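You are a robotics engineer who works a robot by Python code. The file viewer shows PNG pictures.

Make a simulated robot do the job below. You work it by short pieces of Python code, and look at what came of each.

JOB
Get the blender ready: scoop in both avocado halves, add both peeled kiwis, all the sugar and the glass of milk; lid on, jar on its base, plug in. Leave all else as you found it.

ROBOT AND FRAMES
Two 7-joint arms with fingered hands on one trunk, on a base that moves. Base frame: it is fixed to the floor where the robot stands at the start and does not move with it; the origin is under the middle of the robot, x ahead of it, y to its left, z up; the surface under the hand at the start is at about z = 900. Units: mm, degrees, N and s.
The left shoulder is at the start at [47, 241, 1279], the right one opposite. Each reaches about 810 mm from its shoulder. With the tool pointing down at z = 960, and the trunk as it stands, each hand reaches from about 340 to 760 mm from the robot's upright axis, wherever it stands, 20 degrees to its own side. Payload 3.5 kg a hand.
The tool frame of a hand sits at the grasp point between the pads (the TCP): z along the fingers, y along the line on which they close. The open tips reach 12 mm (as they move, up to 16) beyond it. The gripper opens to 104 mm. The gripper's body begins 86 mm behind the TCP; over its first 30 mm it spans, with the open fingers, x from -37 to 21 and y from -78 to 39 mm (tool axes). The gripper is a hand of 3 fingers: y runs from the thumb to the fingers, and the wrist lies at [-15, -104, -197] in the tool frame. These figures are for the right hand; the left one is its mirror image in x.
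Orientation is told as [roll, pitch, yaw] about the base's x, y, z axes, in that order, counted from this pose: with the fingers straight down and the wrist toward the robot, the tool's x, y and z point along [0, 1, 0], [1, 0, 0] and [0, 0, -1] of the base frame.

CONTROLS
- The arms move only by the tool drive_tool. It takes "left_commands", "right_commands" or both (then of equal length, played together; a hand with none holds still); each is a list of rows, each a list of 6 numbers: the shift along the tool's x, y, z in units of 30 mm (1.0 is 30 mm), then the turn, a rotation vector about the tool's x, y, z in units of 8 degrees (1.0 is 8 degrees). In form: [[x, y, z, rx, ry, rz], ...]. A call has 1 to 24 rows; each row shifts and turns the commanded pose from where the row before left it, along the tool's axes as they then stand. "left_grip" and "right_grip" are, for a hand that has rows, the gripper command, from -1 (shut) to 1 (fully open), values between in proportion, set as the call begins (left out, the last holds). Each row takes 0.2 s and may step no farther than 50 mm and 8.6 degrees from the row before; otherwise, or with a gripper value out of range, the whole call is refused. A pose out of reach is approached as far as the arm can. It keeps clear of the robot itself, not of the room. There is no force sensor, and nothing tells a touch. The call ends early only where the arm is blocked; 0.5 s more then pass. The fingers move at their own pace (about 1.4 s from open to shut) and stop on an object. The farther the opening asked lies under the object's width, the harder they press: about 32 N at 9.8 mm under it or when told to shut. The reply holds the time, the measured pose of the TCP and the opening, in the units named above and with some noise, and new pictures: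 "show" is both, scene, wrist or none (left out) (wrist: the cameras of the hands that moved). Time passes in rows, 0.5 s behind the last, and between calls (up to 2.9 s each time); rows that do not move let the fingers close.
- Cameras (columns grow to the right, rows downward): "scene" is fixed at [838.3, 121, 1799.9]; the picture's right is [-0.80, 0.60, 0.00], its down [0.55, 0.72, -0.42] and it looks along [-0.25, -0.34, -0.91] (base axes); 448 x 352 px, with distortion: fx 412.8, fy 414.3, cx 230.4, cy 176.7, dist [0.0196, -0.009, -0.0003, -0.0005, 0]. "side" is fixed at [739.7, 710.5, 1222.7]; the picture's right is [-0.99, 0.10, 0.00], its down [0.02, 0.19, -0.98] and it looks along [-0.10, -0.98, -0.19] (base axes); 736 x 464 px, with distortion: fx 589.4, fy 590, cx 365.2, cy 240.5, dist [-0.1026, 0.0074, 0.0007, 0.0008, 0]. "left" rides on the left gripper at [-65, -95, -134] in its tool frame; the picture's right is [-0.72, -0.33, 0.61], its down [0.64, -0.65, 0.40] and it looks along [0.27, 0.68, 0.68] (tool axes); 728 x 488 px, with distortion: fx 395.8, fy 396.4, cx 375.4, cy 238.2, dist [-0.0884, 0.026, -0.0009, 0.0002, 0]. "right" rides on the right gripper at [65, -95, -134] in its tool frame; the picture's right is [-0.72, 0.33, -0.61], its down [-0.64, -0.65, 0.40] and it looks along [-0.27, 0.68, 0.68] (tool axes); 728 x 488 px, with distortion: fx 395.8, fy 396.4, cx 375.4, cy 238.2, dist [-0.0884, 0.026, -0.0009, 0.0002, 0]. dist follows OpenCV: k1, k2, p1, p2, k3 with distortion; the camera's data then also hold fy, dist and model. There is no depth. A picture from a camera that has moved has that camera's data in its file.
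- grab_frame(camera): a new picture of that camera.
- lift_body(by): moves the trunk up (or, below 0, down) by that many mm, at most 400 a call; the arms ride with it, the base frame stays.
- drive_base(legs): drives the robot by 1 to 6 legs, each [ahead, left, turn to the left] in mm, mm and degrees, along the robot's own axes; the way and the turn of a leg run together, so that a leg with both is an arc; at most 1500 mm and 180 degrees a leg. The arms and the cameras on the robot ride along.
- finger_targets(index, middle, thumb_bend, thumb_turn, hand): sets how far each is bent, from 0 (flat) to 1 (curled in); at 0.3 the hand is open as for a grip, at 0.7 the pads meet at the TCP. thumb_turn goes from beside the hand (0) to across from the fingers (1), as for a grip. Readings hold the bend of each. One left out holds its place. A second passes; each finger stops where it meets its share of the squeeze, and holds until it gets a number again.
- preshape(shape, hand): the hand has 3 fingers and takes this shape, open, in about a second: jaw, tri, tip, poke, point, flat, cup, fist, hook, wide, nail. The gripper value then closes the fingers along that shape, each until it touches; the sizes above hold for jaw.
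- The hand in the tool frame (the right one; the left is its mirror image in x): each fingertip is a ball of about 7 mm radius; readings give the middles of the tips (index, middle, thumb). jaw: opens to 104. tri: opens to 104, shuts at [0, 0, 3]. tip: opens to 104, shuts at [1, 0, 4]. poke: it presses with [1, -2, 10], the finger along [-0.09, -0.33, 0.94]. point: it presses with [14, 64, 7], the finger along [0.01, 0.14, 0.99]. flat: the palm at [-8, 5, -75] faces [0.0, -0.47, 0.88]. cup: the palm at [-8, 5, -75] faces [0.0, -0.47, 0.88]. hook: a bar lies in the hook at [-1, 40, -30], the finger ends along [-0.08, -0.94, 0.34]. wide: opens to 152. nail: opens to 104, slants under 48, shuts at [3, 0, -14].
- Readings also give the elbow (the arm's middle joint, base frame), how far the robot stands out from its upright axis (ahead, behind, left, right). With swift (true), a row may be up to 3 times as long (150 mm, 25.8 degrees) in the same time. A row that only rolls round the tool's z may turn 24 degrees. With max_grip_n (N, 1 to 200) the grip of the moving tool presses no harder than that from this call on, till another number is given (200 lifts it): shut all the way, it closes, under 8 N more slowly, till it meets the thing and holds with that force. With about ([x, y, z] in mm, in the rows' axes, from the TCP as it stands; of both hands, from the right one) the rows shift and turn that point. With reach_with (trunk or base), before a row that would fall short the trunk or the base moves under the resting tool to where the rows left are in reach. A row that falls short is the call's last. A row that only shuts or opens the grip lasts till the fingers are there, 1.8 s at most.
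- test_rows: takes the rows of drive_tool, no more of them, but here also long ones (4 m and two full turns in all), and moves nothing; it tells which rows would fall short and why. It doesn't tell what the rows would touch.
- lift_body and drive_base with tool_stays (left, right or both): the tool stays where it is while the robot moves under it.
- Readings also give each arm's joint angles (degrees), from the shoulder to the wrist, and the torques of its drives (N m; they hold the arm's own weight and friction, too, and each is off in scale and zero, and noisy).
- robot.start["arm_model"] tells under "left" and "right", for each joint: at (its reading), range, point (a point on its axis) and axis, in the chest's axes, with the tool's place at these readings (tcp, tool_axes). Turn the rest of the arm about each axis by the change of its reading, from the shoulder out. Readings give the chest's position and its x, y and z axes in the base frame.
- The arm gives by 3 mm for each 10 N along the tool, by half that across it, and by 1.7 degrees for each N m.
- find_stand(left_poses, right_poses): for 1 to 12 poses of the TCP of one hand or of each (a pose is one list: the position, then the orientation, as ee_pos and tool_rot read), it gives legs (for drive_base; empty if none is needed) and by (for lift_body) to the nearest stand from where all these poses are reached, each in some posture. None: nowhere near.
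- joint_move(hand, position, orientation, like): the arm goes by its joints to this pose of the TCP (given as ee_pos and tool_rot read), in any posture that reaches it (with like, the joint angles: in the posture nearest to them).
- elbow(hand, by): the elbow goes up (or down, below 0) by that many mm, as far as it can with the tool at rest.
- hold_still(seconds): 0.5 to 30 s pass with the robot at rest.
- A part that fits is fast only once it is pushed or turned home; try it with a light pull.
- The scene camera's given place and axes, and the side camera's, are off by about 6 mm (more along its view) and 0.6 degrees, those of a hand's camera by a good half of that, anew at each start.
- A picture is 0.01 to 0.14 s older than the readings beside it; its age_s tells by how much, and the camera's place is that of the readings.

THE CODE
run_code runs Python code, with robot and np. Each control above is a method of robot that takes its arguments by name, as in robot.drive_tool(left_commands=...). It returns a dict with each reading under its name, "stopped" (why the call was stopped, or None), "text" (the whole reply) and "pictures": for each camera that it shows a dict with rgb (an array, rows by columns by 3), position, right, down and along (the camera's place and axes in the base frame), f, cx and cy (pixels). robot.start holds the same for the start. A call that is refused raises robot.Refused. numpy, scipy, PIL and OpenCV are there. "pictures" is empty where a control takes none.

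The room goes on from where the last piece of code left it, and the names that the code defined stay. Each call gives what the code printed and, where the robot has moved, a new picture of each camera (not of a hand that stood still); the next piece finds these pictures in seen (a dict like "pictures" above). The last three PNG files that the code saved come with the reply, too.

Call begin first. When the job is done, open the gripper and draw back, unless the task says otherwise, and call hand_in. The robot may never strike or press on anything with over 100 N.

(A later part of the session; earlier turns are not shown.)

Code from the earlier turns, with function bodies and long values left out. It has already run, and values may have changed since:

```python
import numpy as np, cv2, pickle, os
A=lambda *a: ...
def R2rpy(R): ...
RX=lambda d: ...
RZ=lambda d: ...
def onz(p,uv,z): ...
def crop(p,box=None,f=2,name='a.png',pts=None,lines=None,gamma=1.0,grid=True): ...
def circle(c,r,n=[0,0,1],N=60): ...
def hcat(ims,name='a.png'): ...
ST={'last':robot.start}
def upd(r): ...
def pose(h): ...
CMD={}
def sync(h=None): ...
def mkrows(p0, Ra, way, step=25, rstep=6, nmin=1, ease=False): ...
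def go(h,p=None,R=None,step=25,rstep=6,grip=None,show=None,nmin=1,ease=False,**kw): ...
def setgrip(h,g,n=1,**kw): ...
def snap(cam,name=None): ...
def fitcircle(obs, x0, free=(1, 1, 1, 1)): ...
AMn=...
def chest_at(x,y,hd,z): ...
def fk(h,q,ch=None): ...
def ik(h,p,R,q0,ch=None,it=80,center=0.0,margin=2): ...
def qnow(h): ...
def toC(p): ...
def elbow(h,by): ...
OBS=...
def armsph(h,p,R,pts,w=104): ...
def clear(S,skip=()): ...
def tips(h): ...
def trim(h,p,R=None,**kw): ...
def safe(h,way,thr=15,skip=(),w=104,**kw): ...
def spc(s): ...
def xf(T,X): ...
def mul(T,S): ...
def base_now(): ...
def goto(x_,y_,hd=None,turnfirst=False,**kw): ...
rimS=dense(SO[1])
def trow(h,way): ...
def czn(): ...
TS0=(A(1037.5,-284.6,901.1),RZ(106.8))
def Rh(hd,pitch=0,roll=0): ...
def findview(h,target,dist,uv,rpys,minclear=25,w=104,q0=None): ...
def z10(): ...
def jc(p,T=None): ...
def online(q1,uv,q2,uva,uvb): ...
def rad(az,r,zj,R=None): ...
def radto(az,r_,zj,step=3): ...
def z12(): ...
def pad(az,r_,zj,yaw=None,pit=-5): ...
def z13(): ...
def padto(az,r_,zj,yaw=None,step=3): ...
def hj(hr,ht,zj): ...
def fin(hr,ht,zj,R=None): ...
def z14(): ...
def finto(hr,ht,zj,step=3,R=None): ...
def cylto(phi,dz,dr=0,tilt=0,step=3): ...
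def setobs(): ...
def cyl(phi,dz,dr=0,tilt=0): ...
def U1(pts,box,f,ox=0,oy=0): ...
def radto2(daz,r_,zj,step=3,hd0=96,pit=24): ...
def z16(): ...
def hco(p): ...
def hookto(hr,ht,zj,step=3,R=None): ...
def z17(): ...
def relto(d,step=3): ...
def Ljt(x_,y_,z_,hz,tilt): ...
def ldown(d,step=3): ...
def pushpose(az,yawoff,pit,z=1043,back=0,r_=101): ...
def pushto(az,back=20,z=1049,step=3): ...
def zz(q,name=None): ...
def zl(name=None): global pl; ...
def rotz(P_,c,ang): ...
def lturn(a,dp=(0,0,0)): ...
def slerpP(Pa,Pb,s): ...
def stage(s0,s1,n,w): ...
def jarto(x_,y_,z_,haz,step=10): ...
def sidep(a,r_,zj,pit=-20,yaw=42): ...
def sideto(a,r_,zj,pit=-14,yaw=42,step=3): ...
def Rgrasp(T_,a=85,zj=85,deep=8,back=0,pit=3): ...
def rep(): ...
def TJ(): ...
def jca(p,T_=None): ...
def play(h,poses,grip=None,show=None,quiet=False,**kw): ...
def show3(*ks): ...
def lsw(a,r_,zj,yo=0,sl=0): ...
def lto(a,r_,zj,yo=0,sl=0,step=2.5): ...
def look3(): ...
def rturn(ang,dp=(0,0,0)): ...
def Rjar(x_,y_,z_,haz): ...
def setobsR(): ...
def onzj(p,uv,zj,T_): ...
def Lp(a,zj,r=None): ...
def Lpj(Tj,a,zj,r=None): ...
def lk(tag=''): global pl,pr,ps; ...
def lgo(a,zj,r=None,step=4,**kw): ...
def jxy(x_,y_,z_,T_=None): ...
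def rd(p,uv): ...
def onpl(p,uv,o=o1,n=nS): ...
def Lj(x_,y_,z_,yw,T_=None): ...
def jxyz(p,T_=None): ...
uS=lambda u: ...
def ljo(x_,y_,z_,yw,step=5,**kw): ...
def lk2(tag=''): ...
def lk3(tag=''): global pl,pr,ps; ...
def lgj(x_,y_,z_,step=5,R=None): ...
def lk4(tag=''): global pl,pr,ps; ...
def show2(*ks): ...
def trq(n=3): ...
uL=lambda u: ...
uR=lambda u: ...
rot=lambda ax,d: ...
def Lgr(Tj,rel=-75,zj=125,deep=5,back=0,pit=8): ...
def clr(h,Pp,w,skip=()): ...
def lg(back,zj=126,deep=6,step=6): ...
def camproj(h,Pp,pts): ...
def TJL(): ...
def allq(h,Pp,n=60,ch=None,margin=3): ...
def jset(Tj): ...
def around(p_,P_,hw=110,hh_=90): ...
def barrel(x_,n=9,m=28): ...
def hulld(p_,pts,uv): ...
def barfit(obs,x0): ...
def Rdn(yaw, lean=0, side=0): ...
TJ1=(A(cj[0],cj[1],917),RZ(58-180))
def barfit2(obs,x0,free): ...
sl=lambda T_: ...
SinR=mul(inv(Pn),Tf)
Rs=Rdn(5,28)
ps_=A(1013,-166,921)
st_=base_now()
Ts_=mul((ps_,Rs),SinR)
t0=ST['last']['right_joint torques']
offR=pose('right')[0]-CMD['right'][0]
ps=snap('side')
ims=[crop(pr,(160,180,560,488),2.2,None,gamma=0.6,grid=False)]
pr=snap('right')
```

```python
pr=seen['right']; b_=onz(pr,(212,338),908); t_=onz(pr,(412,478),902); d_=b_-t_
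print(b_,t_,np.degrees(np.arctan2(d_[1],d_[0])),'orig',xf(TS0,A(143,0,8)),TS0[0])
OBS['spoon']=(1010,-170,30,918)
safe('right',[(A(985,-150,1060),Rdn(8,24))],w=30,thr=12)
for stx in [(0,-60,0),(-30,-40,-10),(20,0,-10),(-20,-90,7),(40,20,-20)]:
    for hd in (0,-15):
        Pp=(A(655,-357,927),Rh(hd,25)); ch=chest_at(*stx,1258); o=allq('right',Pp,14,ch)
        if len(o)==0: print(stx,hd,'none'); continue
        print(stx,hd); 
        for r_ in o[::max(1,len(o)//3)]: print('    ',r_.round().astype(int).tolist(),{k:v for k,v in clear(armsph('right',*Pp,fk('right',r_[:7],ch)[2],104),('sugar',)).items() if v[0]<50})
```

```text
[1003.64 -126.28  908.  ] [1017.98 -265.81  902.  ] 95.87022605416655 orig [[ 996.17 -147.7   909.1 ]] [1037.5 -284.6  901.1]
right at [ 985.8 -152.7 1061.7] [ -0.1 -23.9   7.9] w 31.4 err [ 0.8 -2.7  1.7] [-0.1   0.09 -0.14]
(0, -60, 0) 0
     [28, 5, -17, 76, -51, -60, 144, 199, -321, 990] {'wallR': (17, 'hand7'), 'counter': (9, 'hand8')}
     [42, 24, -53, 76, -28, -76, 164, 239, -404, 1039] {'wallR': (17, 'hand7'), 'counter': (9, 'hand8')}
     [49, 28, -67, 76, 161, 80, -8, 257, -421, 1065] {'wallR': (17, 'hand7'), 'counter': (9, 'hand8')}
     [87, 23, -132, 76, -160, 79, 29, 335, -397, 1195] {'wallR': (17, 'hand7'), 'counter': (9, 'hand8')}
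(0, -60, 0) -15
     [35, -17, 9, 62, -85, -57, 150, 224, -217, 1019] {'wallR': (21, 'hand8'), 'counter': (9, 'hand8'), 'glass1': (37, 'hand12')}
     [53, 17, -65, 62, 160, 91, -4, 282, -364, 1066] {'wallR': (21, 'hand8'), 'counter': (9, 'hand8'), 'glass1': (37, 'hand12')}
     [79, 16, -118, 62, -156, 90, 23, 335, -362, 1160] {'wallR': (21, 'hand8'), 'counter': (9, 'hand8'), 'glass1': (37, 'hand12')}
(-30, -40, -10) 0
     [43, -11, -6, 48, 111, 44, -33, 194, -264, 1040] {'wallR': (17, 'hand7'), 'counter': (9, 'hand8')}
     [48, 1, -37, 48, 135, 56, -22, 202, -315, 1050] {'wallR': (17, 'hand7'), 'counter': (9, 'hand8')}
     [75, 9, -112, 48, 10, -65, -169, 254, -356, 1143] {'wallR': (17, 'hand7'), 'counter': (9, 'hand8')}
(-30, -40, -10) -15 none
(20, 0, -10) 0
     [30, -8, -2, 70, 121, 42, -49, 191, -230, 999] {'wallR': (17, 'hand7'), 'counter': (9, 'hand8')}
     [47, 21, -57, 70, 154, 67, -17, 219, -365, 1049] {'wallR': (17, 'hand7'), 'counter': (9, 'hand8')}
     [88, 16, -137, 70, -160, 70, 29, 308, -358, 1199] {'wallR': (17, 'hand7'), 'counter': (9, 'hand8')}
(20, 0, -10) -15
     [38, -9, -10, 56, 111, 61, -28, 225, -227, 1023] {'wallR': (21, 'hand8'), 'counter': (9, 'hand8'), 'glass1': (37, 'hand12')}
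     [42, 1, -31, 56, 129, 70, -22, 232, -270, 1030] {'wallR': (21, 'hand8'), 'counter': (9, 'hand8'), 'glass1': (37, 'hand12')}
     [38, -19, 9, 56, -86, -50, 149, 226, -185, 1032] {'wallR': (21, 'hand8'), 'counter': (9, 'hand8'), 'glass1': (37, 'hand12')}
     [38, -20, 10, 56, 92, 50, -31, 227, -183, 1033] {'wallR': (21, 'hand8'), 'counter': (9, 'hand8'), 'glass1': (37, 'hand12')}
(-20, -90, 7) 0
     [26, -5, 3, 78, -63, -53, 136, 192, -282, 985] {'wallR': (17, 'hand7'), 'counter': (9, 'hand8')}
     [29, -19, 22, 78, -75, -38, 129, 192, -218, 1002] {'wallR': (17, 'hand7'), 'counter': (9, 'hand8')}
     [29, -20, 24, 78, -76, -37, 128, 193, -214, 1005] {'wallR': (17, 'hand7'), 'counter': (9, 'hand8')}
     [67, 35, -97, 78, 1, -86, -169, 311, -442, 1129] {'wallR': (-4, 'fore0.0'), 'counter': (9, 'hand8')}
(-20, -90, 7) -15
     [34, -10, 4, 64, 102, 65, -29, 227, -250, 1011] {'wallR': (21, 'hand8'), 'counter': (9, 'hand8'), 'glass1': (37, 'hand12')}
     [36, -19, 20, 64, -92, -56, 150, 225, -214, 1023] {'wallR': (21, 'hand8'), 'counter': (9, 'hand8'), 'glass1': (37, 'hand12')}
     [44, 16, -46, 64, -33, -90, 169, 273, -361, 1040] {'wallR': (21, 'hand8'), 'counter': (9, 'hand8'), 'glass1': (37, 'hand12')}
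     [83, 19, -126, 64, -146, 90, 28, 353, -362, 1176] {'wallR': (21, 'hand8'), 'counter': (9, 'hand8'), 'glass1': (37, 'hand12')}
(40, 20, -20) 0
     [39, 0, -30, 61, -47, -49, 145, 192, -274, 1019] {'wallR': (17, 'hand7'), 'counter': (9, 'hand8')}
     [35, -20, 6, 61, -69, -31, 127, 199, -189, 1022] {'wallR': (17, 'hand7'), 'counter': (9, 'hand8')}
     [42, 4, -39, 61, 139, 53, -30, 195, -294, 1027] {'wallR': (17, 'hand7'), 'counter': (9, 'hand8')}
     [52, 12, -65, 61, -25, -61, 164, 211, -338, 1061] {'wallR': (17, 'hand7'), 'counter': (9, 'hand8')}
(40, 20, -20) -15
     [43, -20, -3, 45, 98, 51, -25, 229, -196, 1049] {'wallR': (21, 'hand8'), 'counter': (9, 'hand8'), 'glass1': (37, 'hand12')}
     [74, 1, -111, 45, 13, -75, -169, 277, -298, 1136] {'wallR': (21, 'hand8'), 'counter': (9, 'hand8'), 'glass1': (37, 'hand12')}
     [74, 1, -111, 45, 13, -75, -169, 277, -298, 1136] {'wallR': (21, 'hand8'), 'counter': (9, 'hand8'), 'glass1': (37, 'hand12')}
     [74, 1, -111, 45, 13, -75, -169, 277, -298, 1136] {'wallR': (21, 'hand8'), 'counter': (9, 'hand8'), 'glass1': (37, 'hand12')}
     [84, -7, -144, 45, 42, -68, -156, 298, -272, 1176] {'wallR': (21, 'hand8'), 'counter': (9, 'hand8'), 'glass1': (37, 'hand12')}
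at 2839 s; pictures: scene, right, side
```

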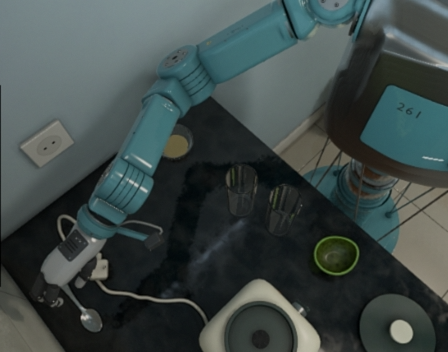

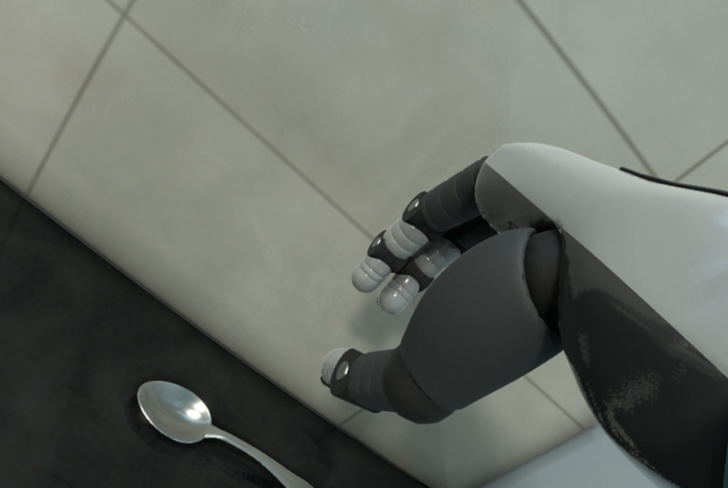

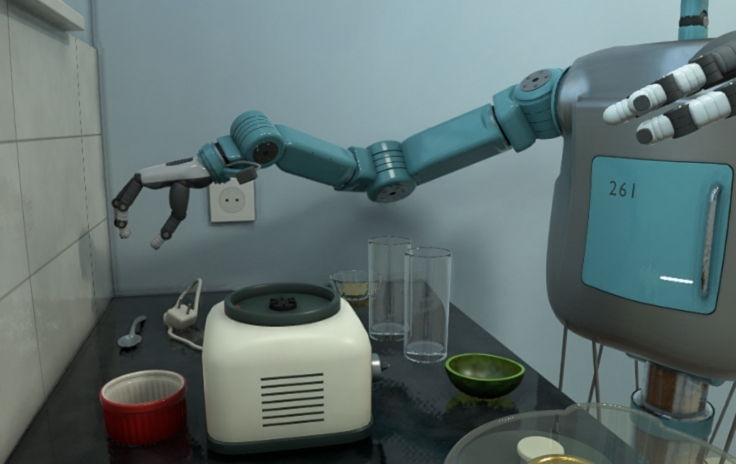

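```python
def contpose(lipW,hd,phi,Rr_,H_):   # phi>0 pours to the right of the heading, phi<0 to the left
    Rc=RZ(hd)@RX(phi); sg=-1 if phi>=0 else 1
    return (A(lipW)-Rc@A(0,sg*Rr_,H_),Rc)
def follow(h,poses,q0,ch,w=80,skip=(),center=0.3):
    q=A(q0); worst=0; qs=[]; best={}
    for Pp in poses:
        q,e=ik(h,*Pp,q,ch,it=40,center=center,margin=2); worst=max(worst,e); qs.append(q)
        for k,v in clear(armsph(h,*Pp,fk(h,q,ch)[2],w),skip).items():
            if k not in best or v[0]<best[k][0]: best[k]=v
    qs=np.array(qs); rg=AMn[h]['rng']; mg=np.minimum(qs-rg[:,0],rg[:,1]-qs).min(0)
    return worst,mg,qs,{k:v for k,v in best.items() if v[0]<30}
GinC=(A(0,0,27),Rh(0,25))
for stx in [(120,400,30),(60,380,20),(0,450,0),(120,330,40)]:
  ch=chest_at(*stx,1258)
  for hd in (20,45,70,90):
    for sg in (1,-1):
        lipW=TJ1[0]+RZ(hd)@A(-15,sg*18,0); 
        ps2=[mul(contpose(A(lipW[0],lipW[1],1091+np.interp(ph,[0,70],[65,35])),hd,sg*max(ph,0.01),43,46),GinC) for ph in range(0,136,9)]
        res=[]
        for q0 in (A(40,20,-40,100,-30,-70,140),A(40,20,-40,100,140,70,-30)):
            q1,e=ik('right',*ps2[0],q0,ch,it=200,center=0.3)
            wr,mg,qs,cl=follow('right',ps2,q1,ch,skip=('jar','jarh'))
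            if wr<1: res.append((int(mg.min()),qs[0].round().astype(int).tolist(),qs[-1].round().astype(int).tolist(),cl))
        for r_ in res: print(stx,hd,'right' if sg>0 else 'left',*r_)
```

```text
(120, 400, 30) 20 left 8 [24, -15, -31, 123, -75, -101, 108] [24, 27, -53, 118, -98, -55, 43] {'counter': (22, 'fore0.0')}
(120, 400, 30) 20 left 7 [23, -15, -31, 123, 104, 100, -72] [11, 14, -36, 118, 66, 36, -130] {'counter': (24, 'fore0.0')}
(120, 400, 30) 45 left 8 [25, 5, -26, 135, -38, -97, 103] [28, 45, -54, 119, -106, -46, 80] {'counter': (23, 'fore0.0'), 'honey': (-1, 'hand0')}
(120, 400, 30) 45 left 8 [23, 0, -23, 135, 140, 93, -81] [18, 38, -41, 119, 64, 36, -94] {'counter': (24, 'fore0.0'), 'honey': (-1, 'hand0')}
(120, 400, 30) 70 left 9 [30, 34, -24, 134, 5, -80, 114] [48, 57, -72, 109, -124, -55, 125] {'honey': (-13, 'hand12')}
(120, 400, 30) 90 left 19 [39, 51, -30, 123, 32, -52, 109] [21, 19, -4, 93, -32, 63, 31] {'counter': (26, 'fore0.0'), 'honey': (-10, 'hand12'), 'knob': (25, 'fore0.4')}
(60, 380, 20) 20 left 9 [39, -14, -35, 101, -60, -101, 120] [45, 19, -66, 96, -93, -56, 56] {}
(60, 380, 20) 20 left 7 [38, -15, -34, 101, 118, 99, -61] [35, 14, -53, 96, 76, 45, -122] {}
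(60, 380, 20) 45 right 2 [39, -11, -46, 108, -43, -96, 117] [40, -17, 16, 102, 53, -98, 170] {}
(60, 380, 20) 45 left 26 [40, 4, -34, 112, -27, -89, 114] [53, 33, -73, 96, -105, -49, 94] {'honey': (-1, 'hand0')}
(60, 380, 20) 45 left 16 [35, -4, -27, 112, 147, 84, -75] [42, 29, -58, 96, 62, 39, -80] {'honey': (-1, 'hand0')}
(60, 380, 20) 70 right 14 [39, 11, -42, 125, -9, -84, 110] [60, 25, -32, 71, 116, -78, 155] {}
(60, 380, 20) 70 left 28 [47, 23, -36, 109, 8, -67, 110] [72, 36, -95, 82, -119, -64, 136] {'honey': (-13, 'hand12')}
(60, 380, 20) 90 left 35 [60, 35, -49, 96, 40, -43, 97] [47, 13, -25, 58, -22, 73, 21] {'honey': (-10, 'hand12')}
(60, 380, 20) 90 left 2 [124, 28, -144, 96, 159, 23, 41] [66, 28, -77, 58, 29, 75, -5] {'honey': (-10, 'hand12')}
(0, 450, 0) 20 left 9 [55, -14, -47, 80, -36, -91, 132] [63, 6, -84, 70, -94, -57, 84] {}
(0, 450, 0) 20 left 4 [51, -18, -40, 80, 137, 87, -53] [57, 4, -73, 70, 75, 50, -95] {}
(0, 450, 0) 45 right 10 [52, -11, -54, 93, -22, -83, 124] [62, 0, -23, 58, 91, -73, 158] {}
(0, 450, 0) 45 left 22 [56, -1, -45, 87, -11, -70, 119] [73, 11, -95, 62, -110, -60, 126] {'honey': (-1, 'hand0')}
(0, 450, 0) 45 left 4 [47, -13, -28, 87, 159, 65, -78] [63, 10, -77, 62, 50, 51, -48] {'honey': (-1, 'hand0')}
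(120, 330, 40) 20 left 6 [27, -16, -27, 117, -81, -103, 112] [24, 24, -49, 114, -98, -58, 37] {'counter': (22, 'fore0.0'), 'lidd': (22, 'fore0.0')}
(120, 330, 40) 20 left 6 [26, -17, -26, 117, 99, 103, -68] [11, 10, -32, 114, 65, 39, -135] {'counter': (15, 'fore0.0')}
(120, 330, 40) 45 left 11 [25, 0, -23, 132, -47, -97, 103] [25, 43, -49, 119, -102, -48, 70] {'counter': (16, 'fore0.0'), 'honey': (-1, 'hand0'), 'avoA': (24, 'fore0.0')}
(120, 330, 40) 45 left 11 [24, -3, -21, 132, 131, 94, -80] [15, 34, -35, 119, 68, 36, -105] {'counter': (15, 'fore0.0'), 'honey': (-1, 'hand0'), 'avoA': (21, 'fore0.0')}
(120, 330, 40) 70 left 9 [29, 31, -21, 134, -3, -86, 114] [38, 57, -61, 111, -120, -51, 116] {'honey': (-13, 'hand12'), 'avoA': (21, 'fore0.0')}
(120, 330, 40) 90 left 17 [33, 49, -23, 126, 24, -60, 112] [18, 15, 4, 97, -38, 60, 31] {'counter': (15, 'fore0.0'), 'honey': (-10, 'hand12'), 'lidd': (22, 'fore0.2'), 'knob': (18, 'fore0.4'), 'avoA': (21, 'fore0.0')}
at 2839 s; pictures: none, as the robot has not moved
```

```python
safe('right',[(A(900,-60,1150),Rdn(20,22)),(A(740,50,1190),Rdn(30,22))],w=30,thr=20)
print(qnow('right').round(),ST['last']['right_elbow'])
el=A(ST['last']['right_elbow']); rel=RZ(-st_[2])@(el-A(st_[0],st_[1],0)); print('elbow rel',rel,'-> v',toC(A(0,-60,0)+rel))
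goto(0,-50,0); sync('left'); sync('right')
st_=base_now(); cz_=czn(); print(st_,cz_,pose('right')[0],pose('left')[0],toC(A(ST['last']['right_elbow'])))
vs=findview('right',A(655,-357,925),[260,300],(250,260),[R2rpy(Rh(hd,pt)) for hd in (-10,10,25) for pt in (15,35,55)],w=104,minclear=25,q0=A(28,5,-17,76,-51,-60,144))
```

```text
right at [ 740.6   47.7 1192. ] [ -0.1 -22.1  30.1] w 31.4 err [ 0.6 -2.3  2. ] [-0.03 -0.13  0.06]
[ 68.  35. -40. 121.  29. -98.  48.] [621.7, -266.9, 1158.0]
elbow rel [ 293.89 -396.15 1158.  ] -> v [ 237.39 -487.95 1158.  ]
STOPPED: stopped in leg 2: the robot was blocked (the scanner: something stands in an arm's way); the commanded pose is now the measured one
base [3.8, -49.2, 4.4]
[  3.8 -49.2   4.4] 1259.7 [ 562.2 -188.1 1192.5] [ 499.6  175.7 1229.4] [ 267.46 -458.17 1161.9 ]
0 [ 543. -276.  959.] [  55.   -0. -100.] 300 [15, -3, -20, 105, -59, -91, 129] 41 -48 -33
1 [ 575. -303.  970.] [  35.    0. -100.] 260 [31, -2, -13, 97, -46, -105, 110] 36 -60 -48
2 [ 562. -279. 1000.] [  35.    0. -100.] 300 [32, -4, -15, 101, -49, -111, 106] 44 -60 -48
3 [ 522. -319.  959.] [ 55.   0. -80.] 300 [2, 14, -13, 123, -36, -77, 119] 41 -28 -33
4 [ 561. -333.  970.] [ 35.   0. -80.] 260 [22, 12, -11, 113, -25, -97, 97] 36 -40 -48
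5 [ 541. -316. 1000.] [ 35.   0. -80.] 300 [22, 10, -12, 119, -28, -104, 94] 63 -40 -48
6 [ 534. -347. 1000.] [ 35.   0. -65.] 300 [16, 25, -6, 125, -5, -95, 90] 38 -25 -48
at 2850 s; pictures: scene, right, left, side
```

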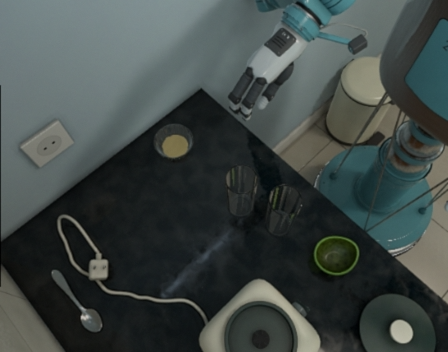

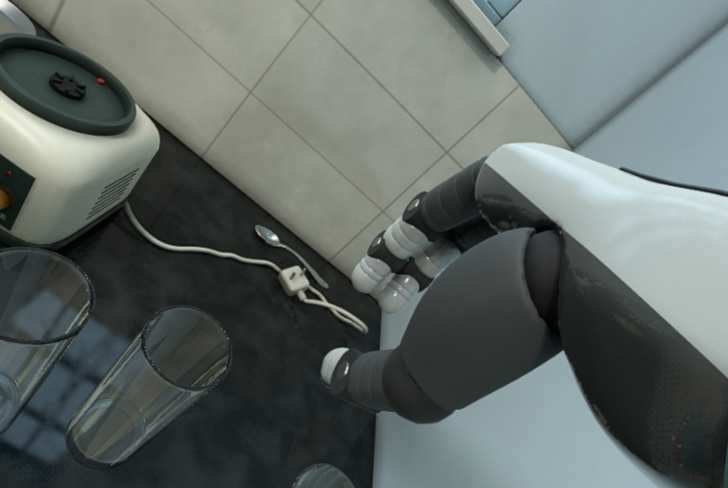

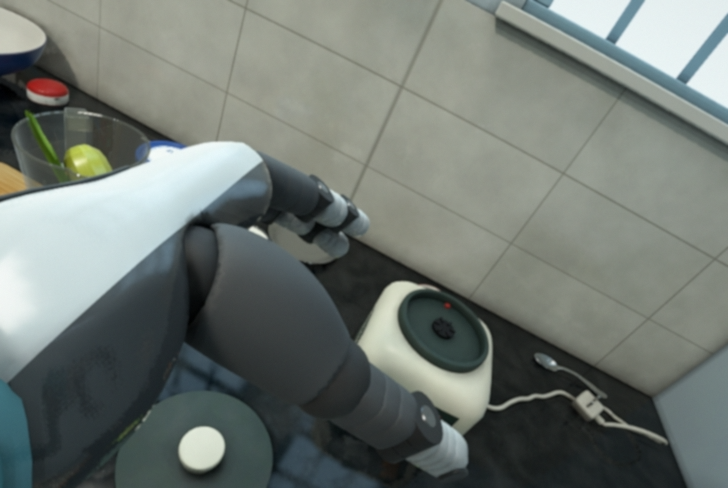

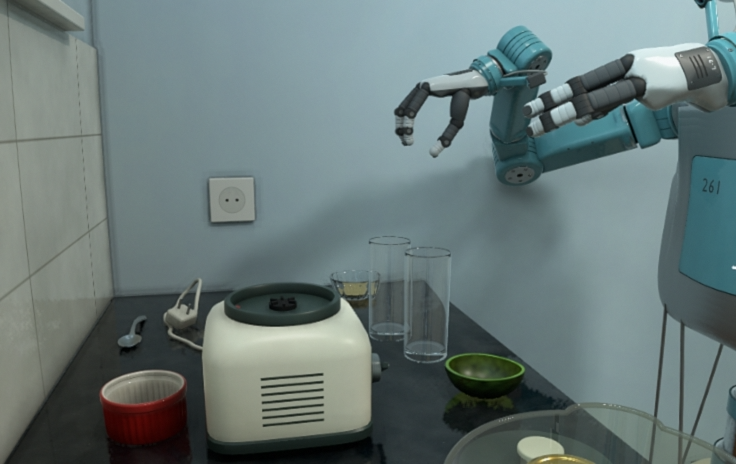

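```python
rep()
o=allq('right',CMD['right'],40)
print([(int(r_[9]),int(toC(r_[7:10])[1])) for r_ in o[::3]])
elbow('right',-90); print(qnow('right').round(),toC(A(ST['last']['right_elbow'])))
def elbv(h,way):
    q=qnow(h); out=[]
    for Pp in mkrows(*CMD[h],way,30,8):
        q,e=ik(h,*Pp,q,None,it=30,margin=0); out.append(toC(fk(h,q)[2][3])[1])
    return np.round(out).astype(int).tolist(),q.round()
w=[(A(545,-280,1130),Rh(10,60)),(vs[5][0][0]+A(0,0,20),vs[5][0][1])]
print(elbv('right',w)); print(trow('right',w))
```

```text
R 31.4 [[5.9, 22.2, 3.5], [-10.5, 22.2, 3.9], [-1.0, -23.4, 3.0]] [11.76, 1.43, 3.53, 1.46, -0.55, 0.57, 0.09] | L 101.4 [[-5.6, 59.1, 2.1], [10.8, 59.0, 4.0], [0.1, -60.3, 2.5]] [8.99, -0.05, 5.81, -0.5]
[(1074, -229), (1119, -417), (1148, -449), (1194, -483), (1395, -493), (1442, -465), (1448, -460), (1465, -445)]
[  52.    3.  -11.  121.    2. -108.   11.] [ 278.56 -314.67 1071.5 ]
([-310, -305, -299, -294, -288, -282, -276, -270, -261, -248, -236, -239, -243, -247, -251], array([ 24.,  -9.,   1., 119., -42., -95.,  75.]))
every row is in reach
right fingertips at the last pose, as now bent (base frame): [[551.0, -337.0, 1019.0], [537.0, -340.0, 1010.0], [537.0, -294.0, 1016.0]]
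at 2851 s; pictures: scene, side
```

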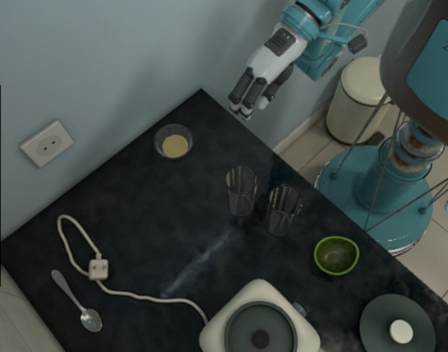

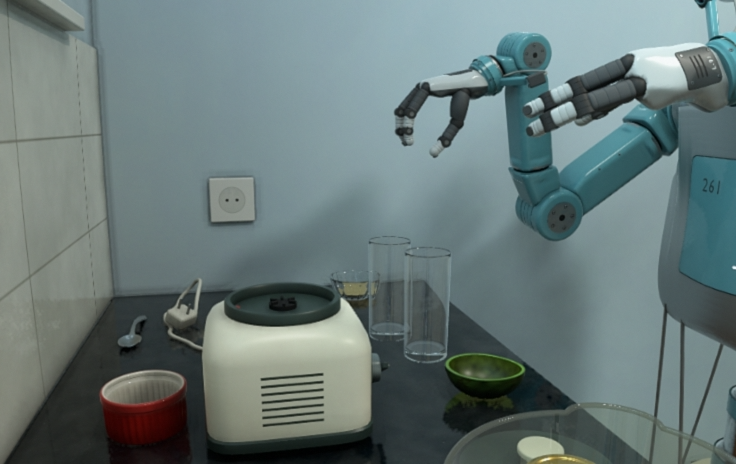

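```python
safe('right',w[:1],w=30,thr=25); print(toC(A(ST['last']['right_elbow'])))
safe('right',w[1:],w=104,thr=25,grip=1); print(toC(A(ST['last']['right_elbow']))); G1=snap('right')
safe('right',[(A(545,-325,965),Rh(5,28))],w=104,thr=20); print(toC(A(ST['last']['right_elbow'])),qnow('right').round()); G2=snap('right')
bG1=around(G1,(655,-357,925),100,100); bG2=around(G2,(655,-357,925),110,110); print(bG1,bG2)
crop(G1,bG1,4.5,'a.png',gamma=0.7); crop(G2,bG2,4.5,'b.png',gamma=0.7)
```

```text
right at [ 545.4 -280.8 1130.2] [ 29.9   0.2 -80.1] w 31.4 err [ 0.4 -0.8  0.2] [ 0.18  0.13 -0.1 ]
[ 252.94 -238.67 1049.2 ]
right at [ 540.4 -315.  1017.2] [ 35.   -0.2 -80.1] w 102.9 err [-0.28  0.96 -2.64] [-0.2  -0.03 -0.1 ]
[ 161.78 -291.58  978.1 ]
right at [ 543.5 -324.3  963.5] [ 62.   -0.3 -85.2] w 102.9 err [-1.5  0.7 -1.5] [-0.3  -0.03 -0.2 ]
[  65.83 -352.47  962.5 ] [  6.  13. -15. 115. -44. -74. 129.]
(152, 178, 352, 378) (161, 191, 381, 411)
at 2857 s; pictures: scene, right, side, a.png, b.png
```

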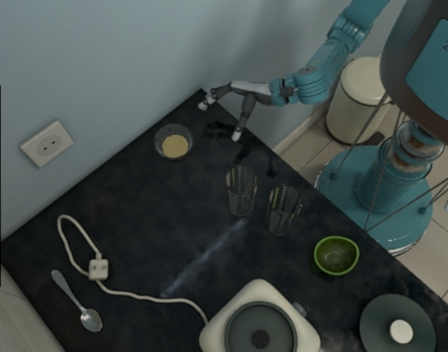

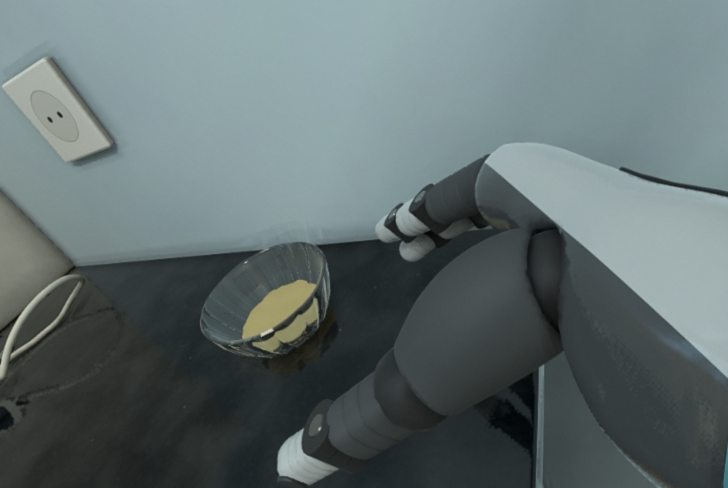

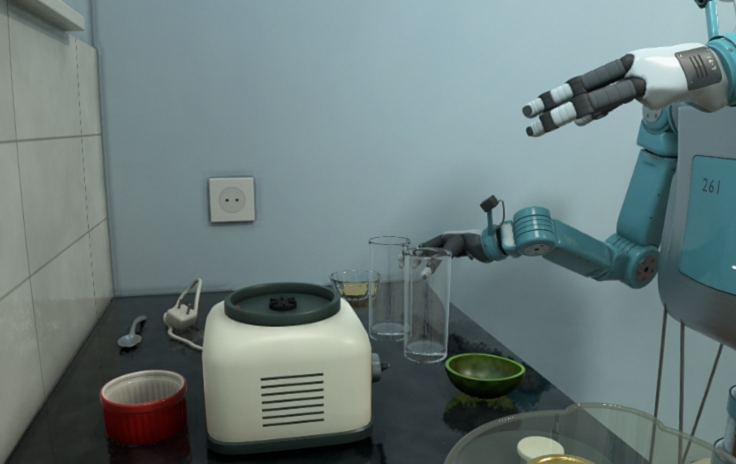

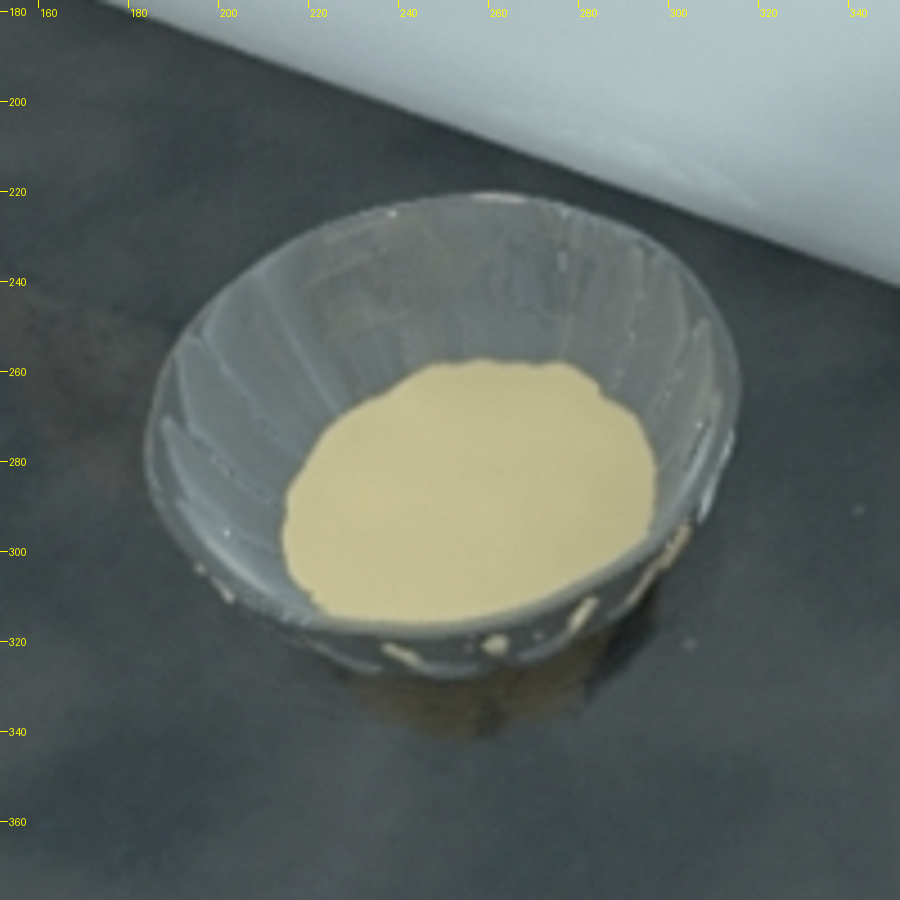

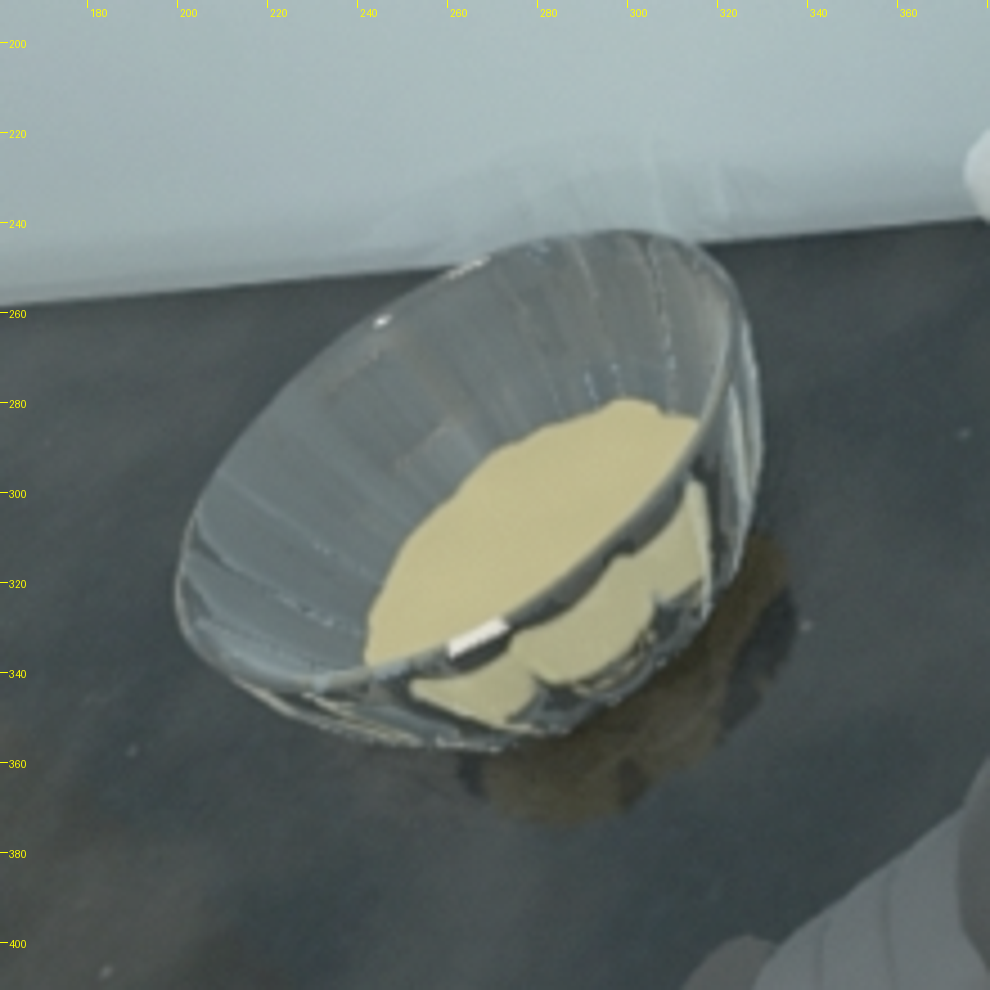

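```python
a1=U1([(145,450),(175,350),(260,262),(380,205),(490,192),(600,213),(690,280),(740,385),(715,470),(640,555),(540,615),(420,638),(300,622),(200,565),(160,510)],bG1,4.5)
a2=U1([(175,595),(195,505),(280,390),(400,300),(520,245),(620,230),(700,250),(738,305),(725,390),(660,505),(560,590),(430,665),(320,693),(230,675),(190,640)],bG2,4.5)
SG=fitcircle([(G1,a1),(G2,a2)],[655,-357,947,44])
prof=lambda c_,P_: [circle(A(c_[0],c_[1],z_),r_) for z_,r_ in P_]
PS=[(SG[2],SG[3]),(935,41),(920,36),(905,27),(900,22)]
ps=snap('side'); bs_=around(ps,(655,-357,925),45,35)
hcat([crop(ps,bs_,10,None,gamma=0.8,grid=False),crop(ps,bs_,10,None,gamma=0.8,lines=prof(SG,PS),grid=False)],'a.png')
crop(G2,bG2,4.5,'b.png',gamma=0.7,lines=prof(SG,PS),grid=False)
```

```text
circle [ 655.87 -358.26  938.63   46.83] rms px 0.64862424980272
at 2857 s; pictures: a.png, b.png
```

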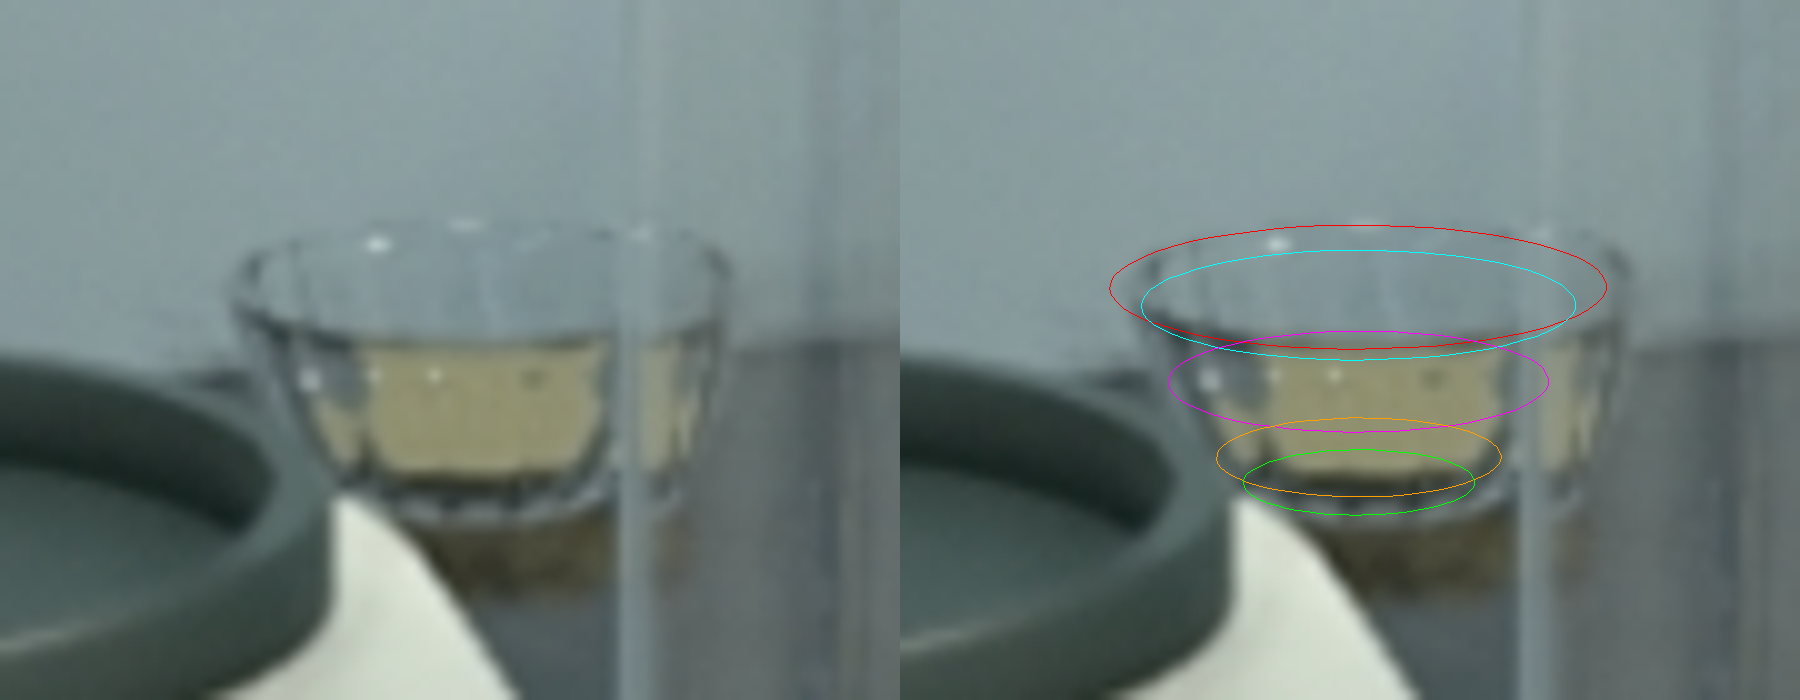

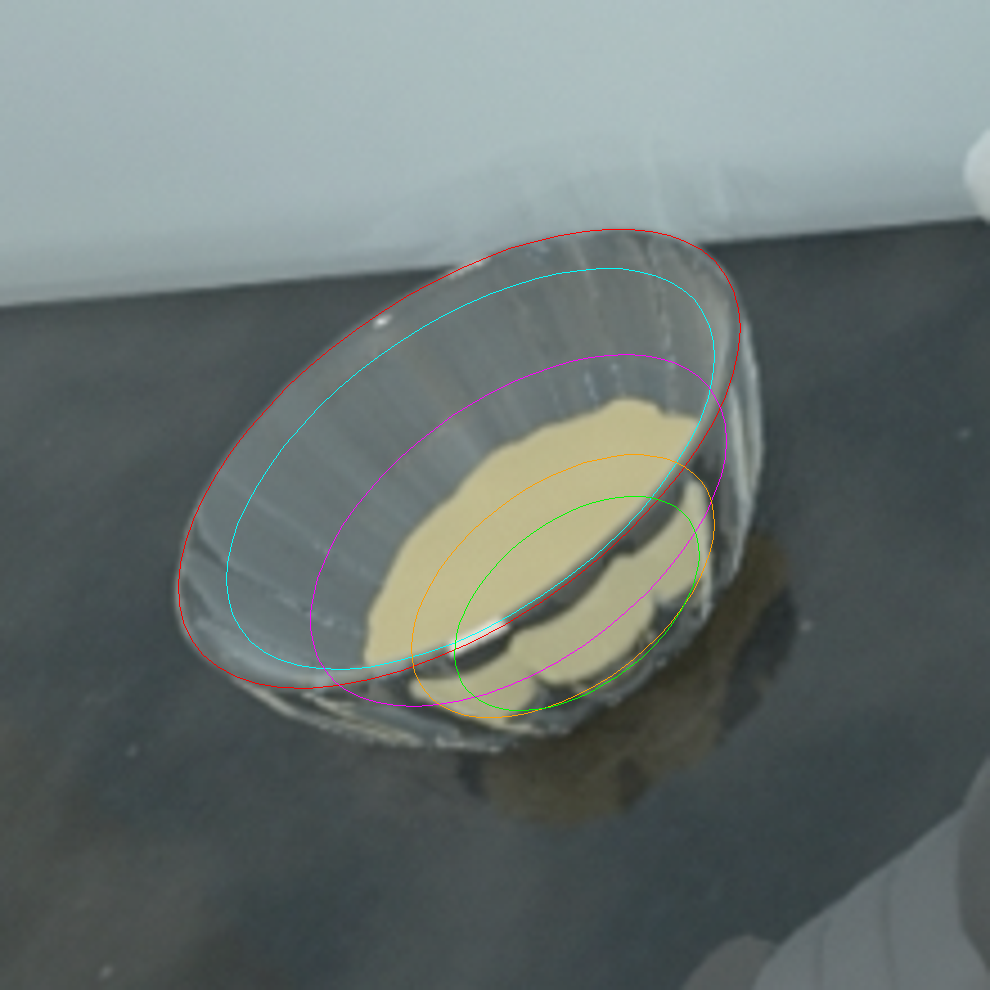

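```python
for uv in U1([(0,303),(400,270),(980,219)],bG2,4.5): print(toC(onz(G2,uv,900)))
PS=[(939,47),(929,44.5),(919,41),(910,37),(903,33),(900,31)]
TSG0=(A(SG[0],SG[1],900),RZ(5)); GinS=(A(-1,0,922.5-900),Rh(0,22))
Pg=mul(TSG0,GinS); print(Pg[0],clr('right',Pg,104,('sugar',)))
fw=RZ(5)@A(1,0,0)
w=[(Pg[0]-fw*70+A(0,0,12),Pg[1])]
print(elbv('right',w+[Pg]),trow('right',w+[Pg]))
safe('right',w,w=104,thr=10,skip=('sugar',),step=12); trim('right',*w[0])
offR=np.mean([pose('right')[0]-CMD['right'][0]]+[upd(robot.hold_still(seconds=0.5)) and pose('right')[0]-CMD['right'][0] for i in range(2)],0); RgC=CMD['right'][1]; print(offR)
go('right',Pg[0]-fw*30+A(0,0,2)-offR,RgC,step=8); print(ST['last']['right_joint torques'],toC(A(ST['last']['right_elbow'])))
pr=snap('right'); crop(pr,(200,140,540,488),2.8,'a.png',gamma=0.7,lines=prof(SG,PS),grid=False)
pc=snap('scene'); crop(pc,(130,80,270,200),6,'b.png',gamma=0.6,grid=False)
```

```text
[ 857.59 -524.83  900.  ]
[ 710.36 -523.92  900.  ]
[ 564.61 -523.84  900.  ]
[ 654.88 -358.35  922.5 ] [(5, 'counter', 'hand8'), (14, 'wallR', 'hand7'), (85, 'glass1', 'hand12')]
([-361, -366, -371, -367, -362, -358], array([ 21.,  13., -13.,  82., -48., -54., 146.])) every row is in reach
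right fingertips at the last pose, as now bent (base frame): [[664.0, -416.0, 926.0], [659.0, -418.0, 910.0], [651.0, -300.0, 921.0]]
right at [ 583.6 -364.6  931.9] [ 68.1  -0.1 -85.2] w 102.9 err [-1.54 -0.15 -2.6 ] [-0.09 -0.11 -0.2 ]
right at [ 585.9 -363.8  936. ] [ 68.1  -0.2 -84.8] w 102.9 err [-0.79  0.49 -1.1 ] [-0.28 -0.23  0.  ]
[-0.82  0.46 -1.07]
right at [ 625.4 -362.4  924.4] [ 68.2  -0.1 -84.8] w 102.9 err [-0.41 -0.98 -1.17] [-0.17 -0.32  0.  ]
[8.74, 3.09, 1.12, 5.74, -0.61, 0.34, -0.08] [ 117.02 -365.67  975.5 ]
at 2862 s; pictures: scene, right, side, a.png, b.png
```

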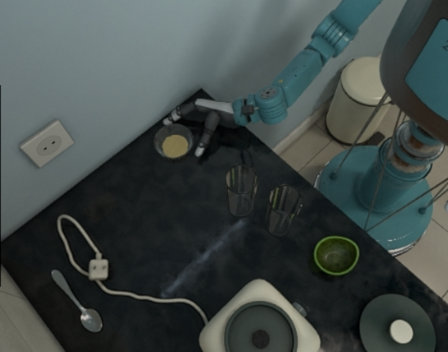

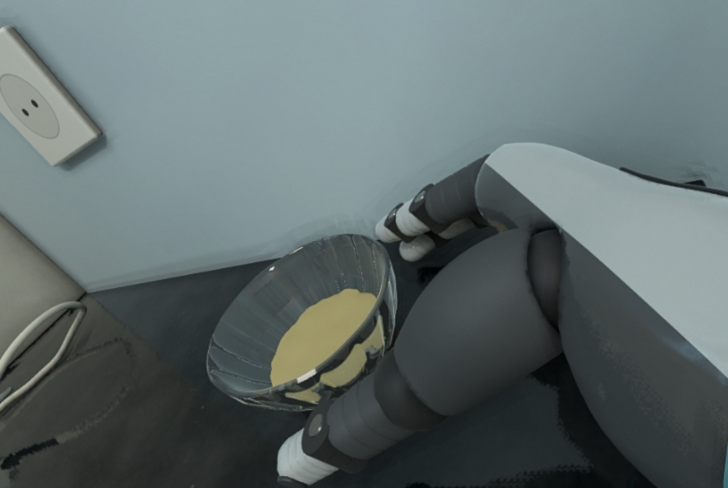

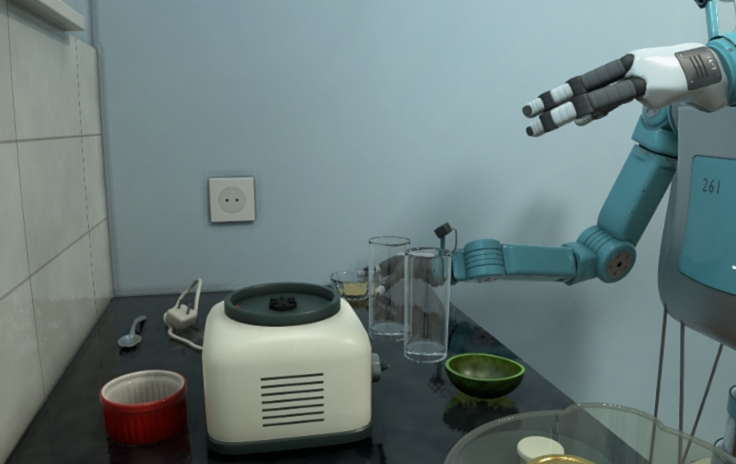

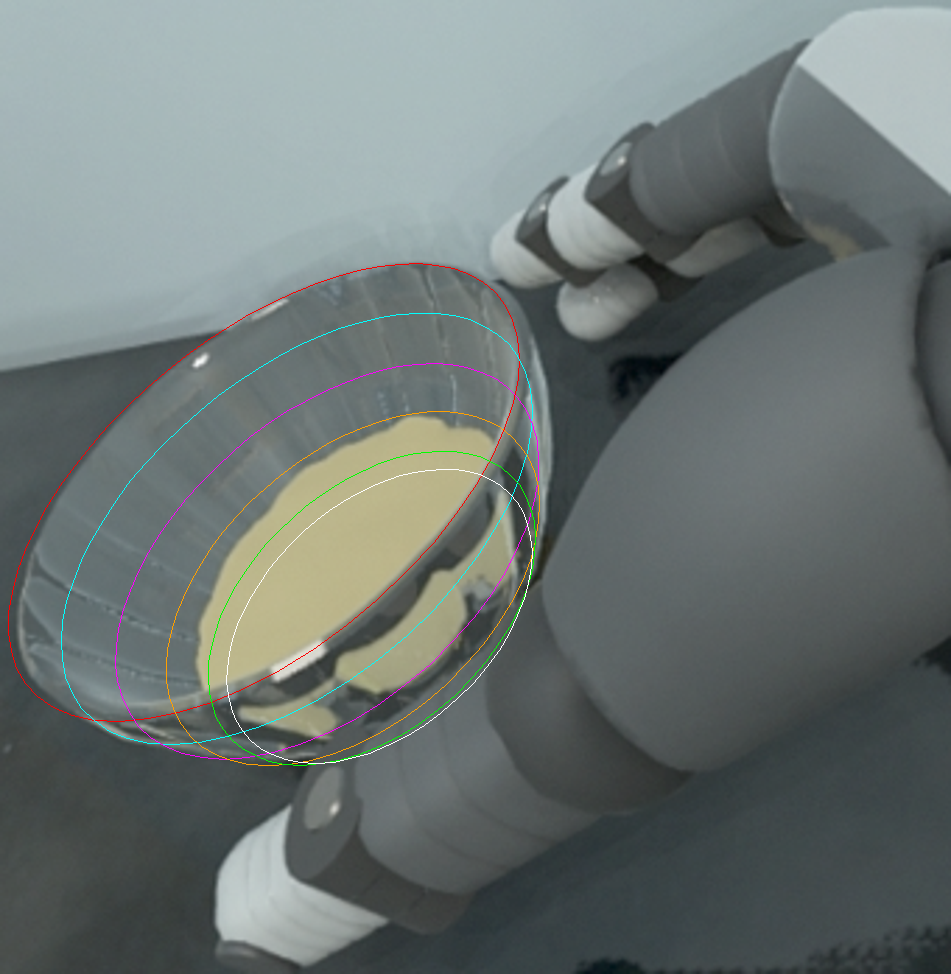

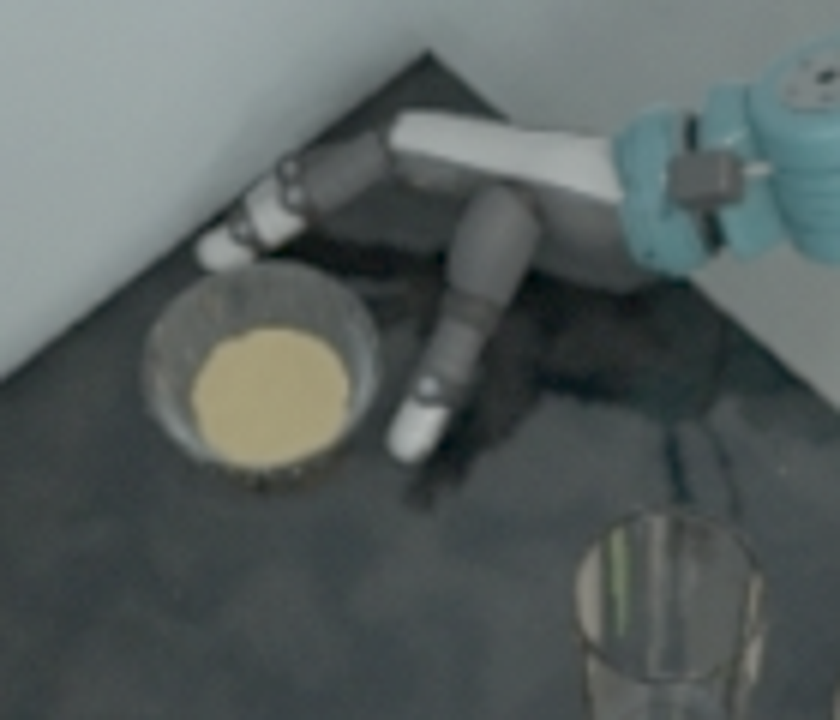

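```python
go('right',Pg[0]-fw*5-offR,RgC,step=6); print(ST['last']['right_joint torques'],tips('right').round(1).tolist())
pr=snap('right'); ims=[crop(pr,(200,140,540,488),2.6,None,gamma=0.7,grid=False)]
setgrip('right',-1,n=6,max_grip_n=12); rep(); print(tips('right').round(1).tolist())
pr=snap('right'); ims.append(crop(pr,(200,140,540,488),2.6,None,gamma=0.7,grid=False)); hcat(ims,'a.png')
pc=snap('scene'); crop(pc,(130,80,270,200),6,'b.png',gamma=0.6,grid=False)
```

```text
right at [ 649.2 -358.6  922.8] [ 68.2  -0.1 -84.8] w 102.9 err [-1.52  0.64 -0.77] [-0.17 -0.32  0.  ]
[9.32, 1.88, 0.79, 5.66, -0.61, 0.36, 0.01] [[659.3, -415.3, 927.4], [654.7, -418.0, 910.6], [645.4, -300.2, 921.7]]
right at [ 649.2 -358.5  922.4] [ 68.2  -0.1 -84.8] w 84.2 err [-1.52  0.74 -1.17] [-0.17 -0.32  0.  ]
R 84.2 [[5.3, 49.1, 5.1], [-10.5, 38.3, 4.2], [0.5, -46.2, 4.0]] [10.24, 2.1, 0.82, 5.74, -0.87, 0.32, 0.0] | L 101.4 [[-5.6, 59.1, 2.1], [10.8, 59.0, 4.0], [0.1, -60.3, 2.5]] [8.8, 0.14, 5.69, -0.4]
[[660.3, -406.8, 925.5], [652.7, -396.7, 911.2], [648.9, -312.1, 921.3]]
at 2866 s; pictures: scene, right, side, a.png, b.png
```

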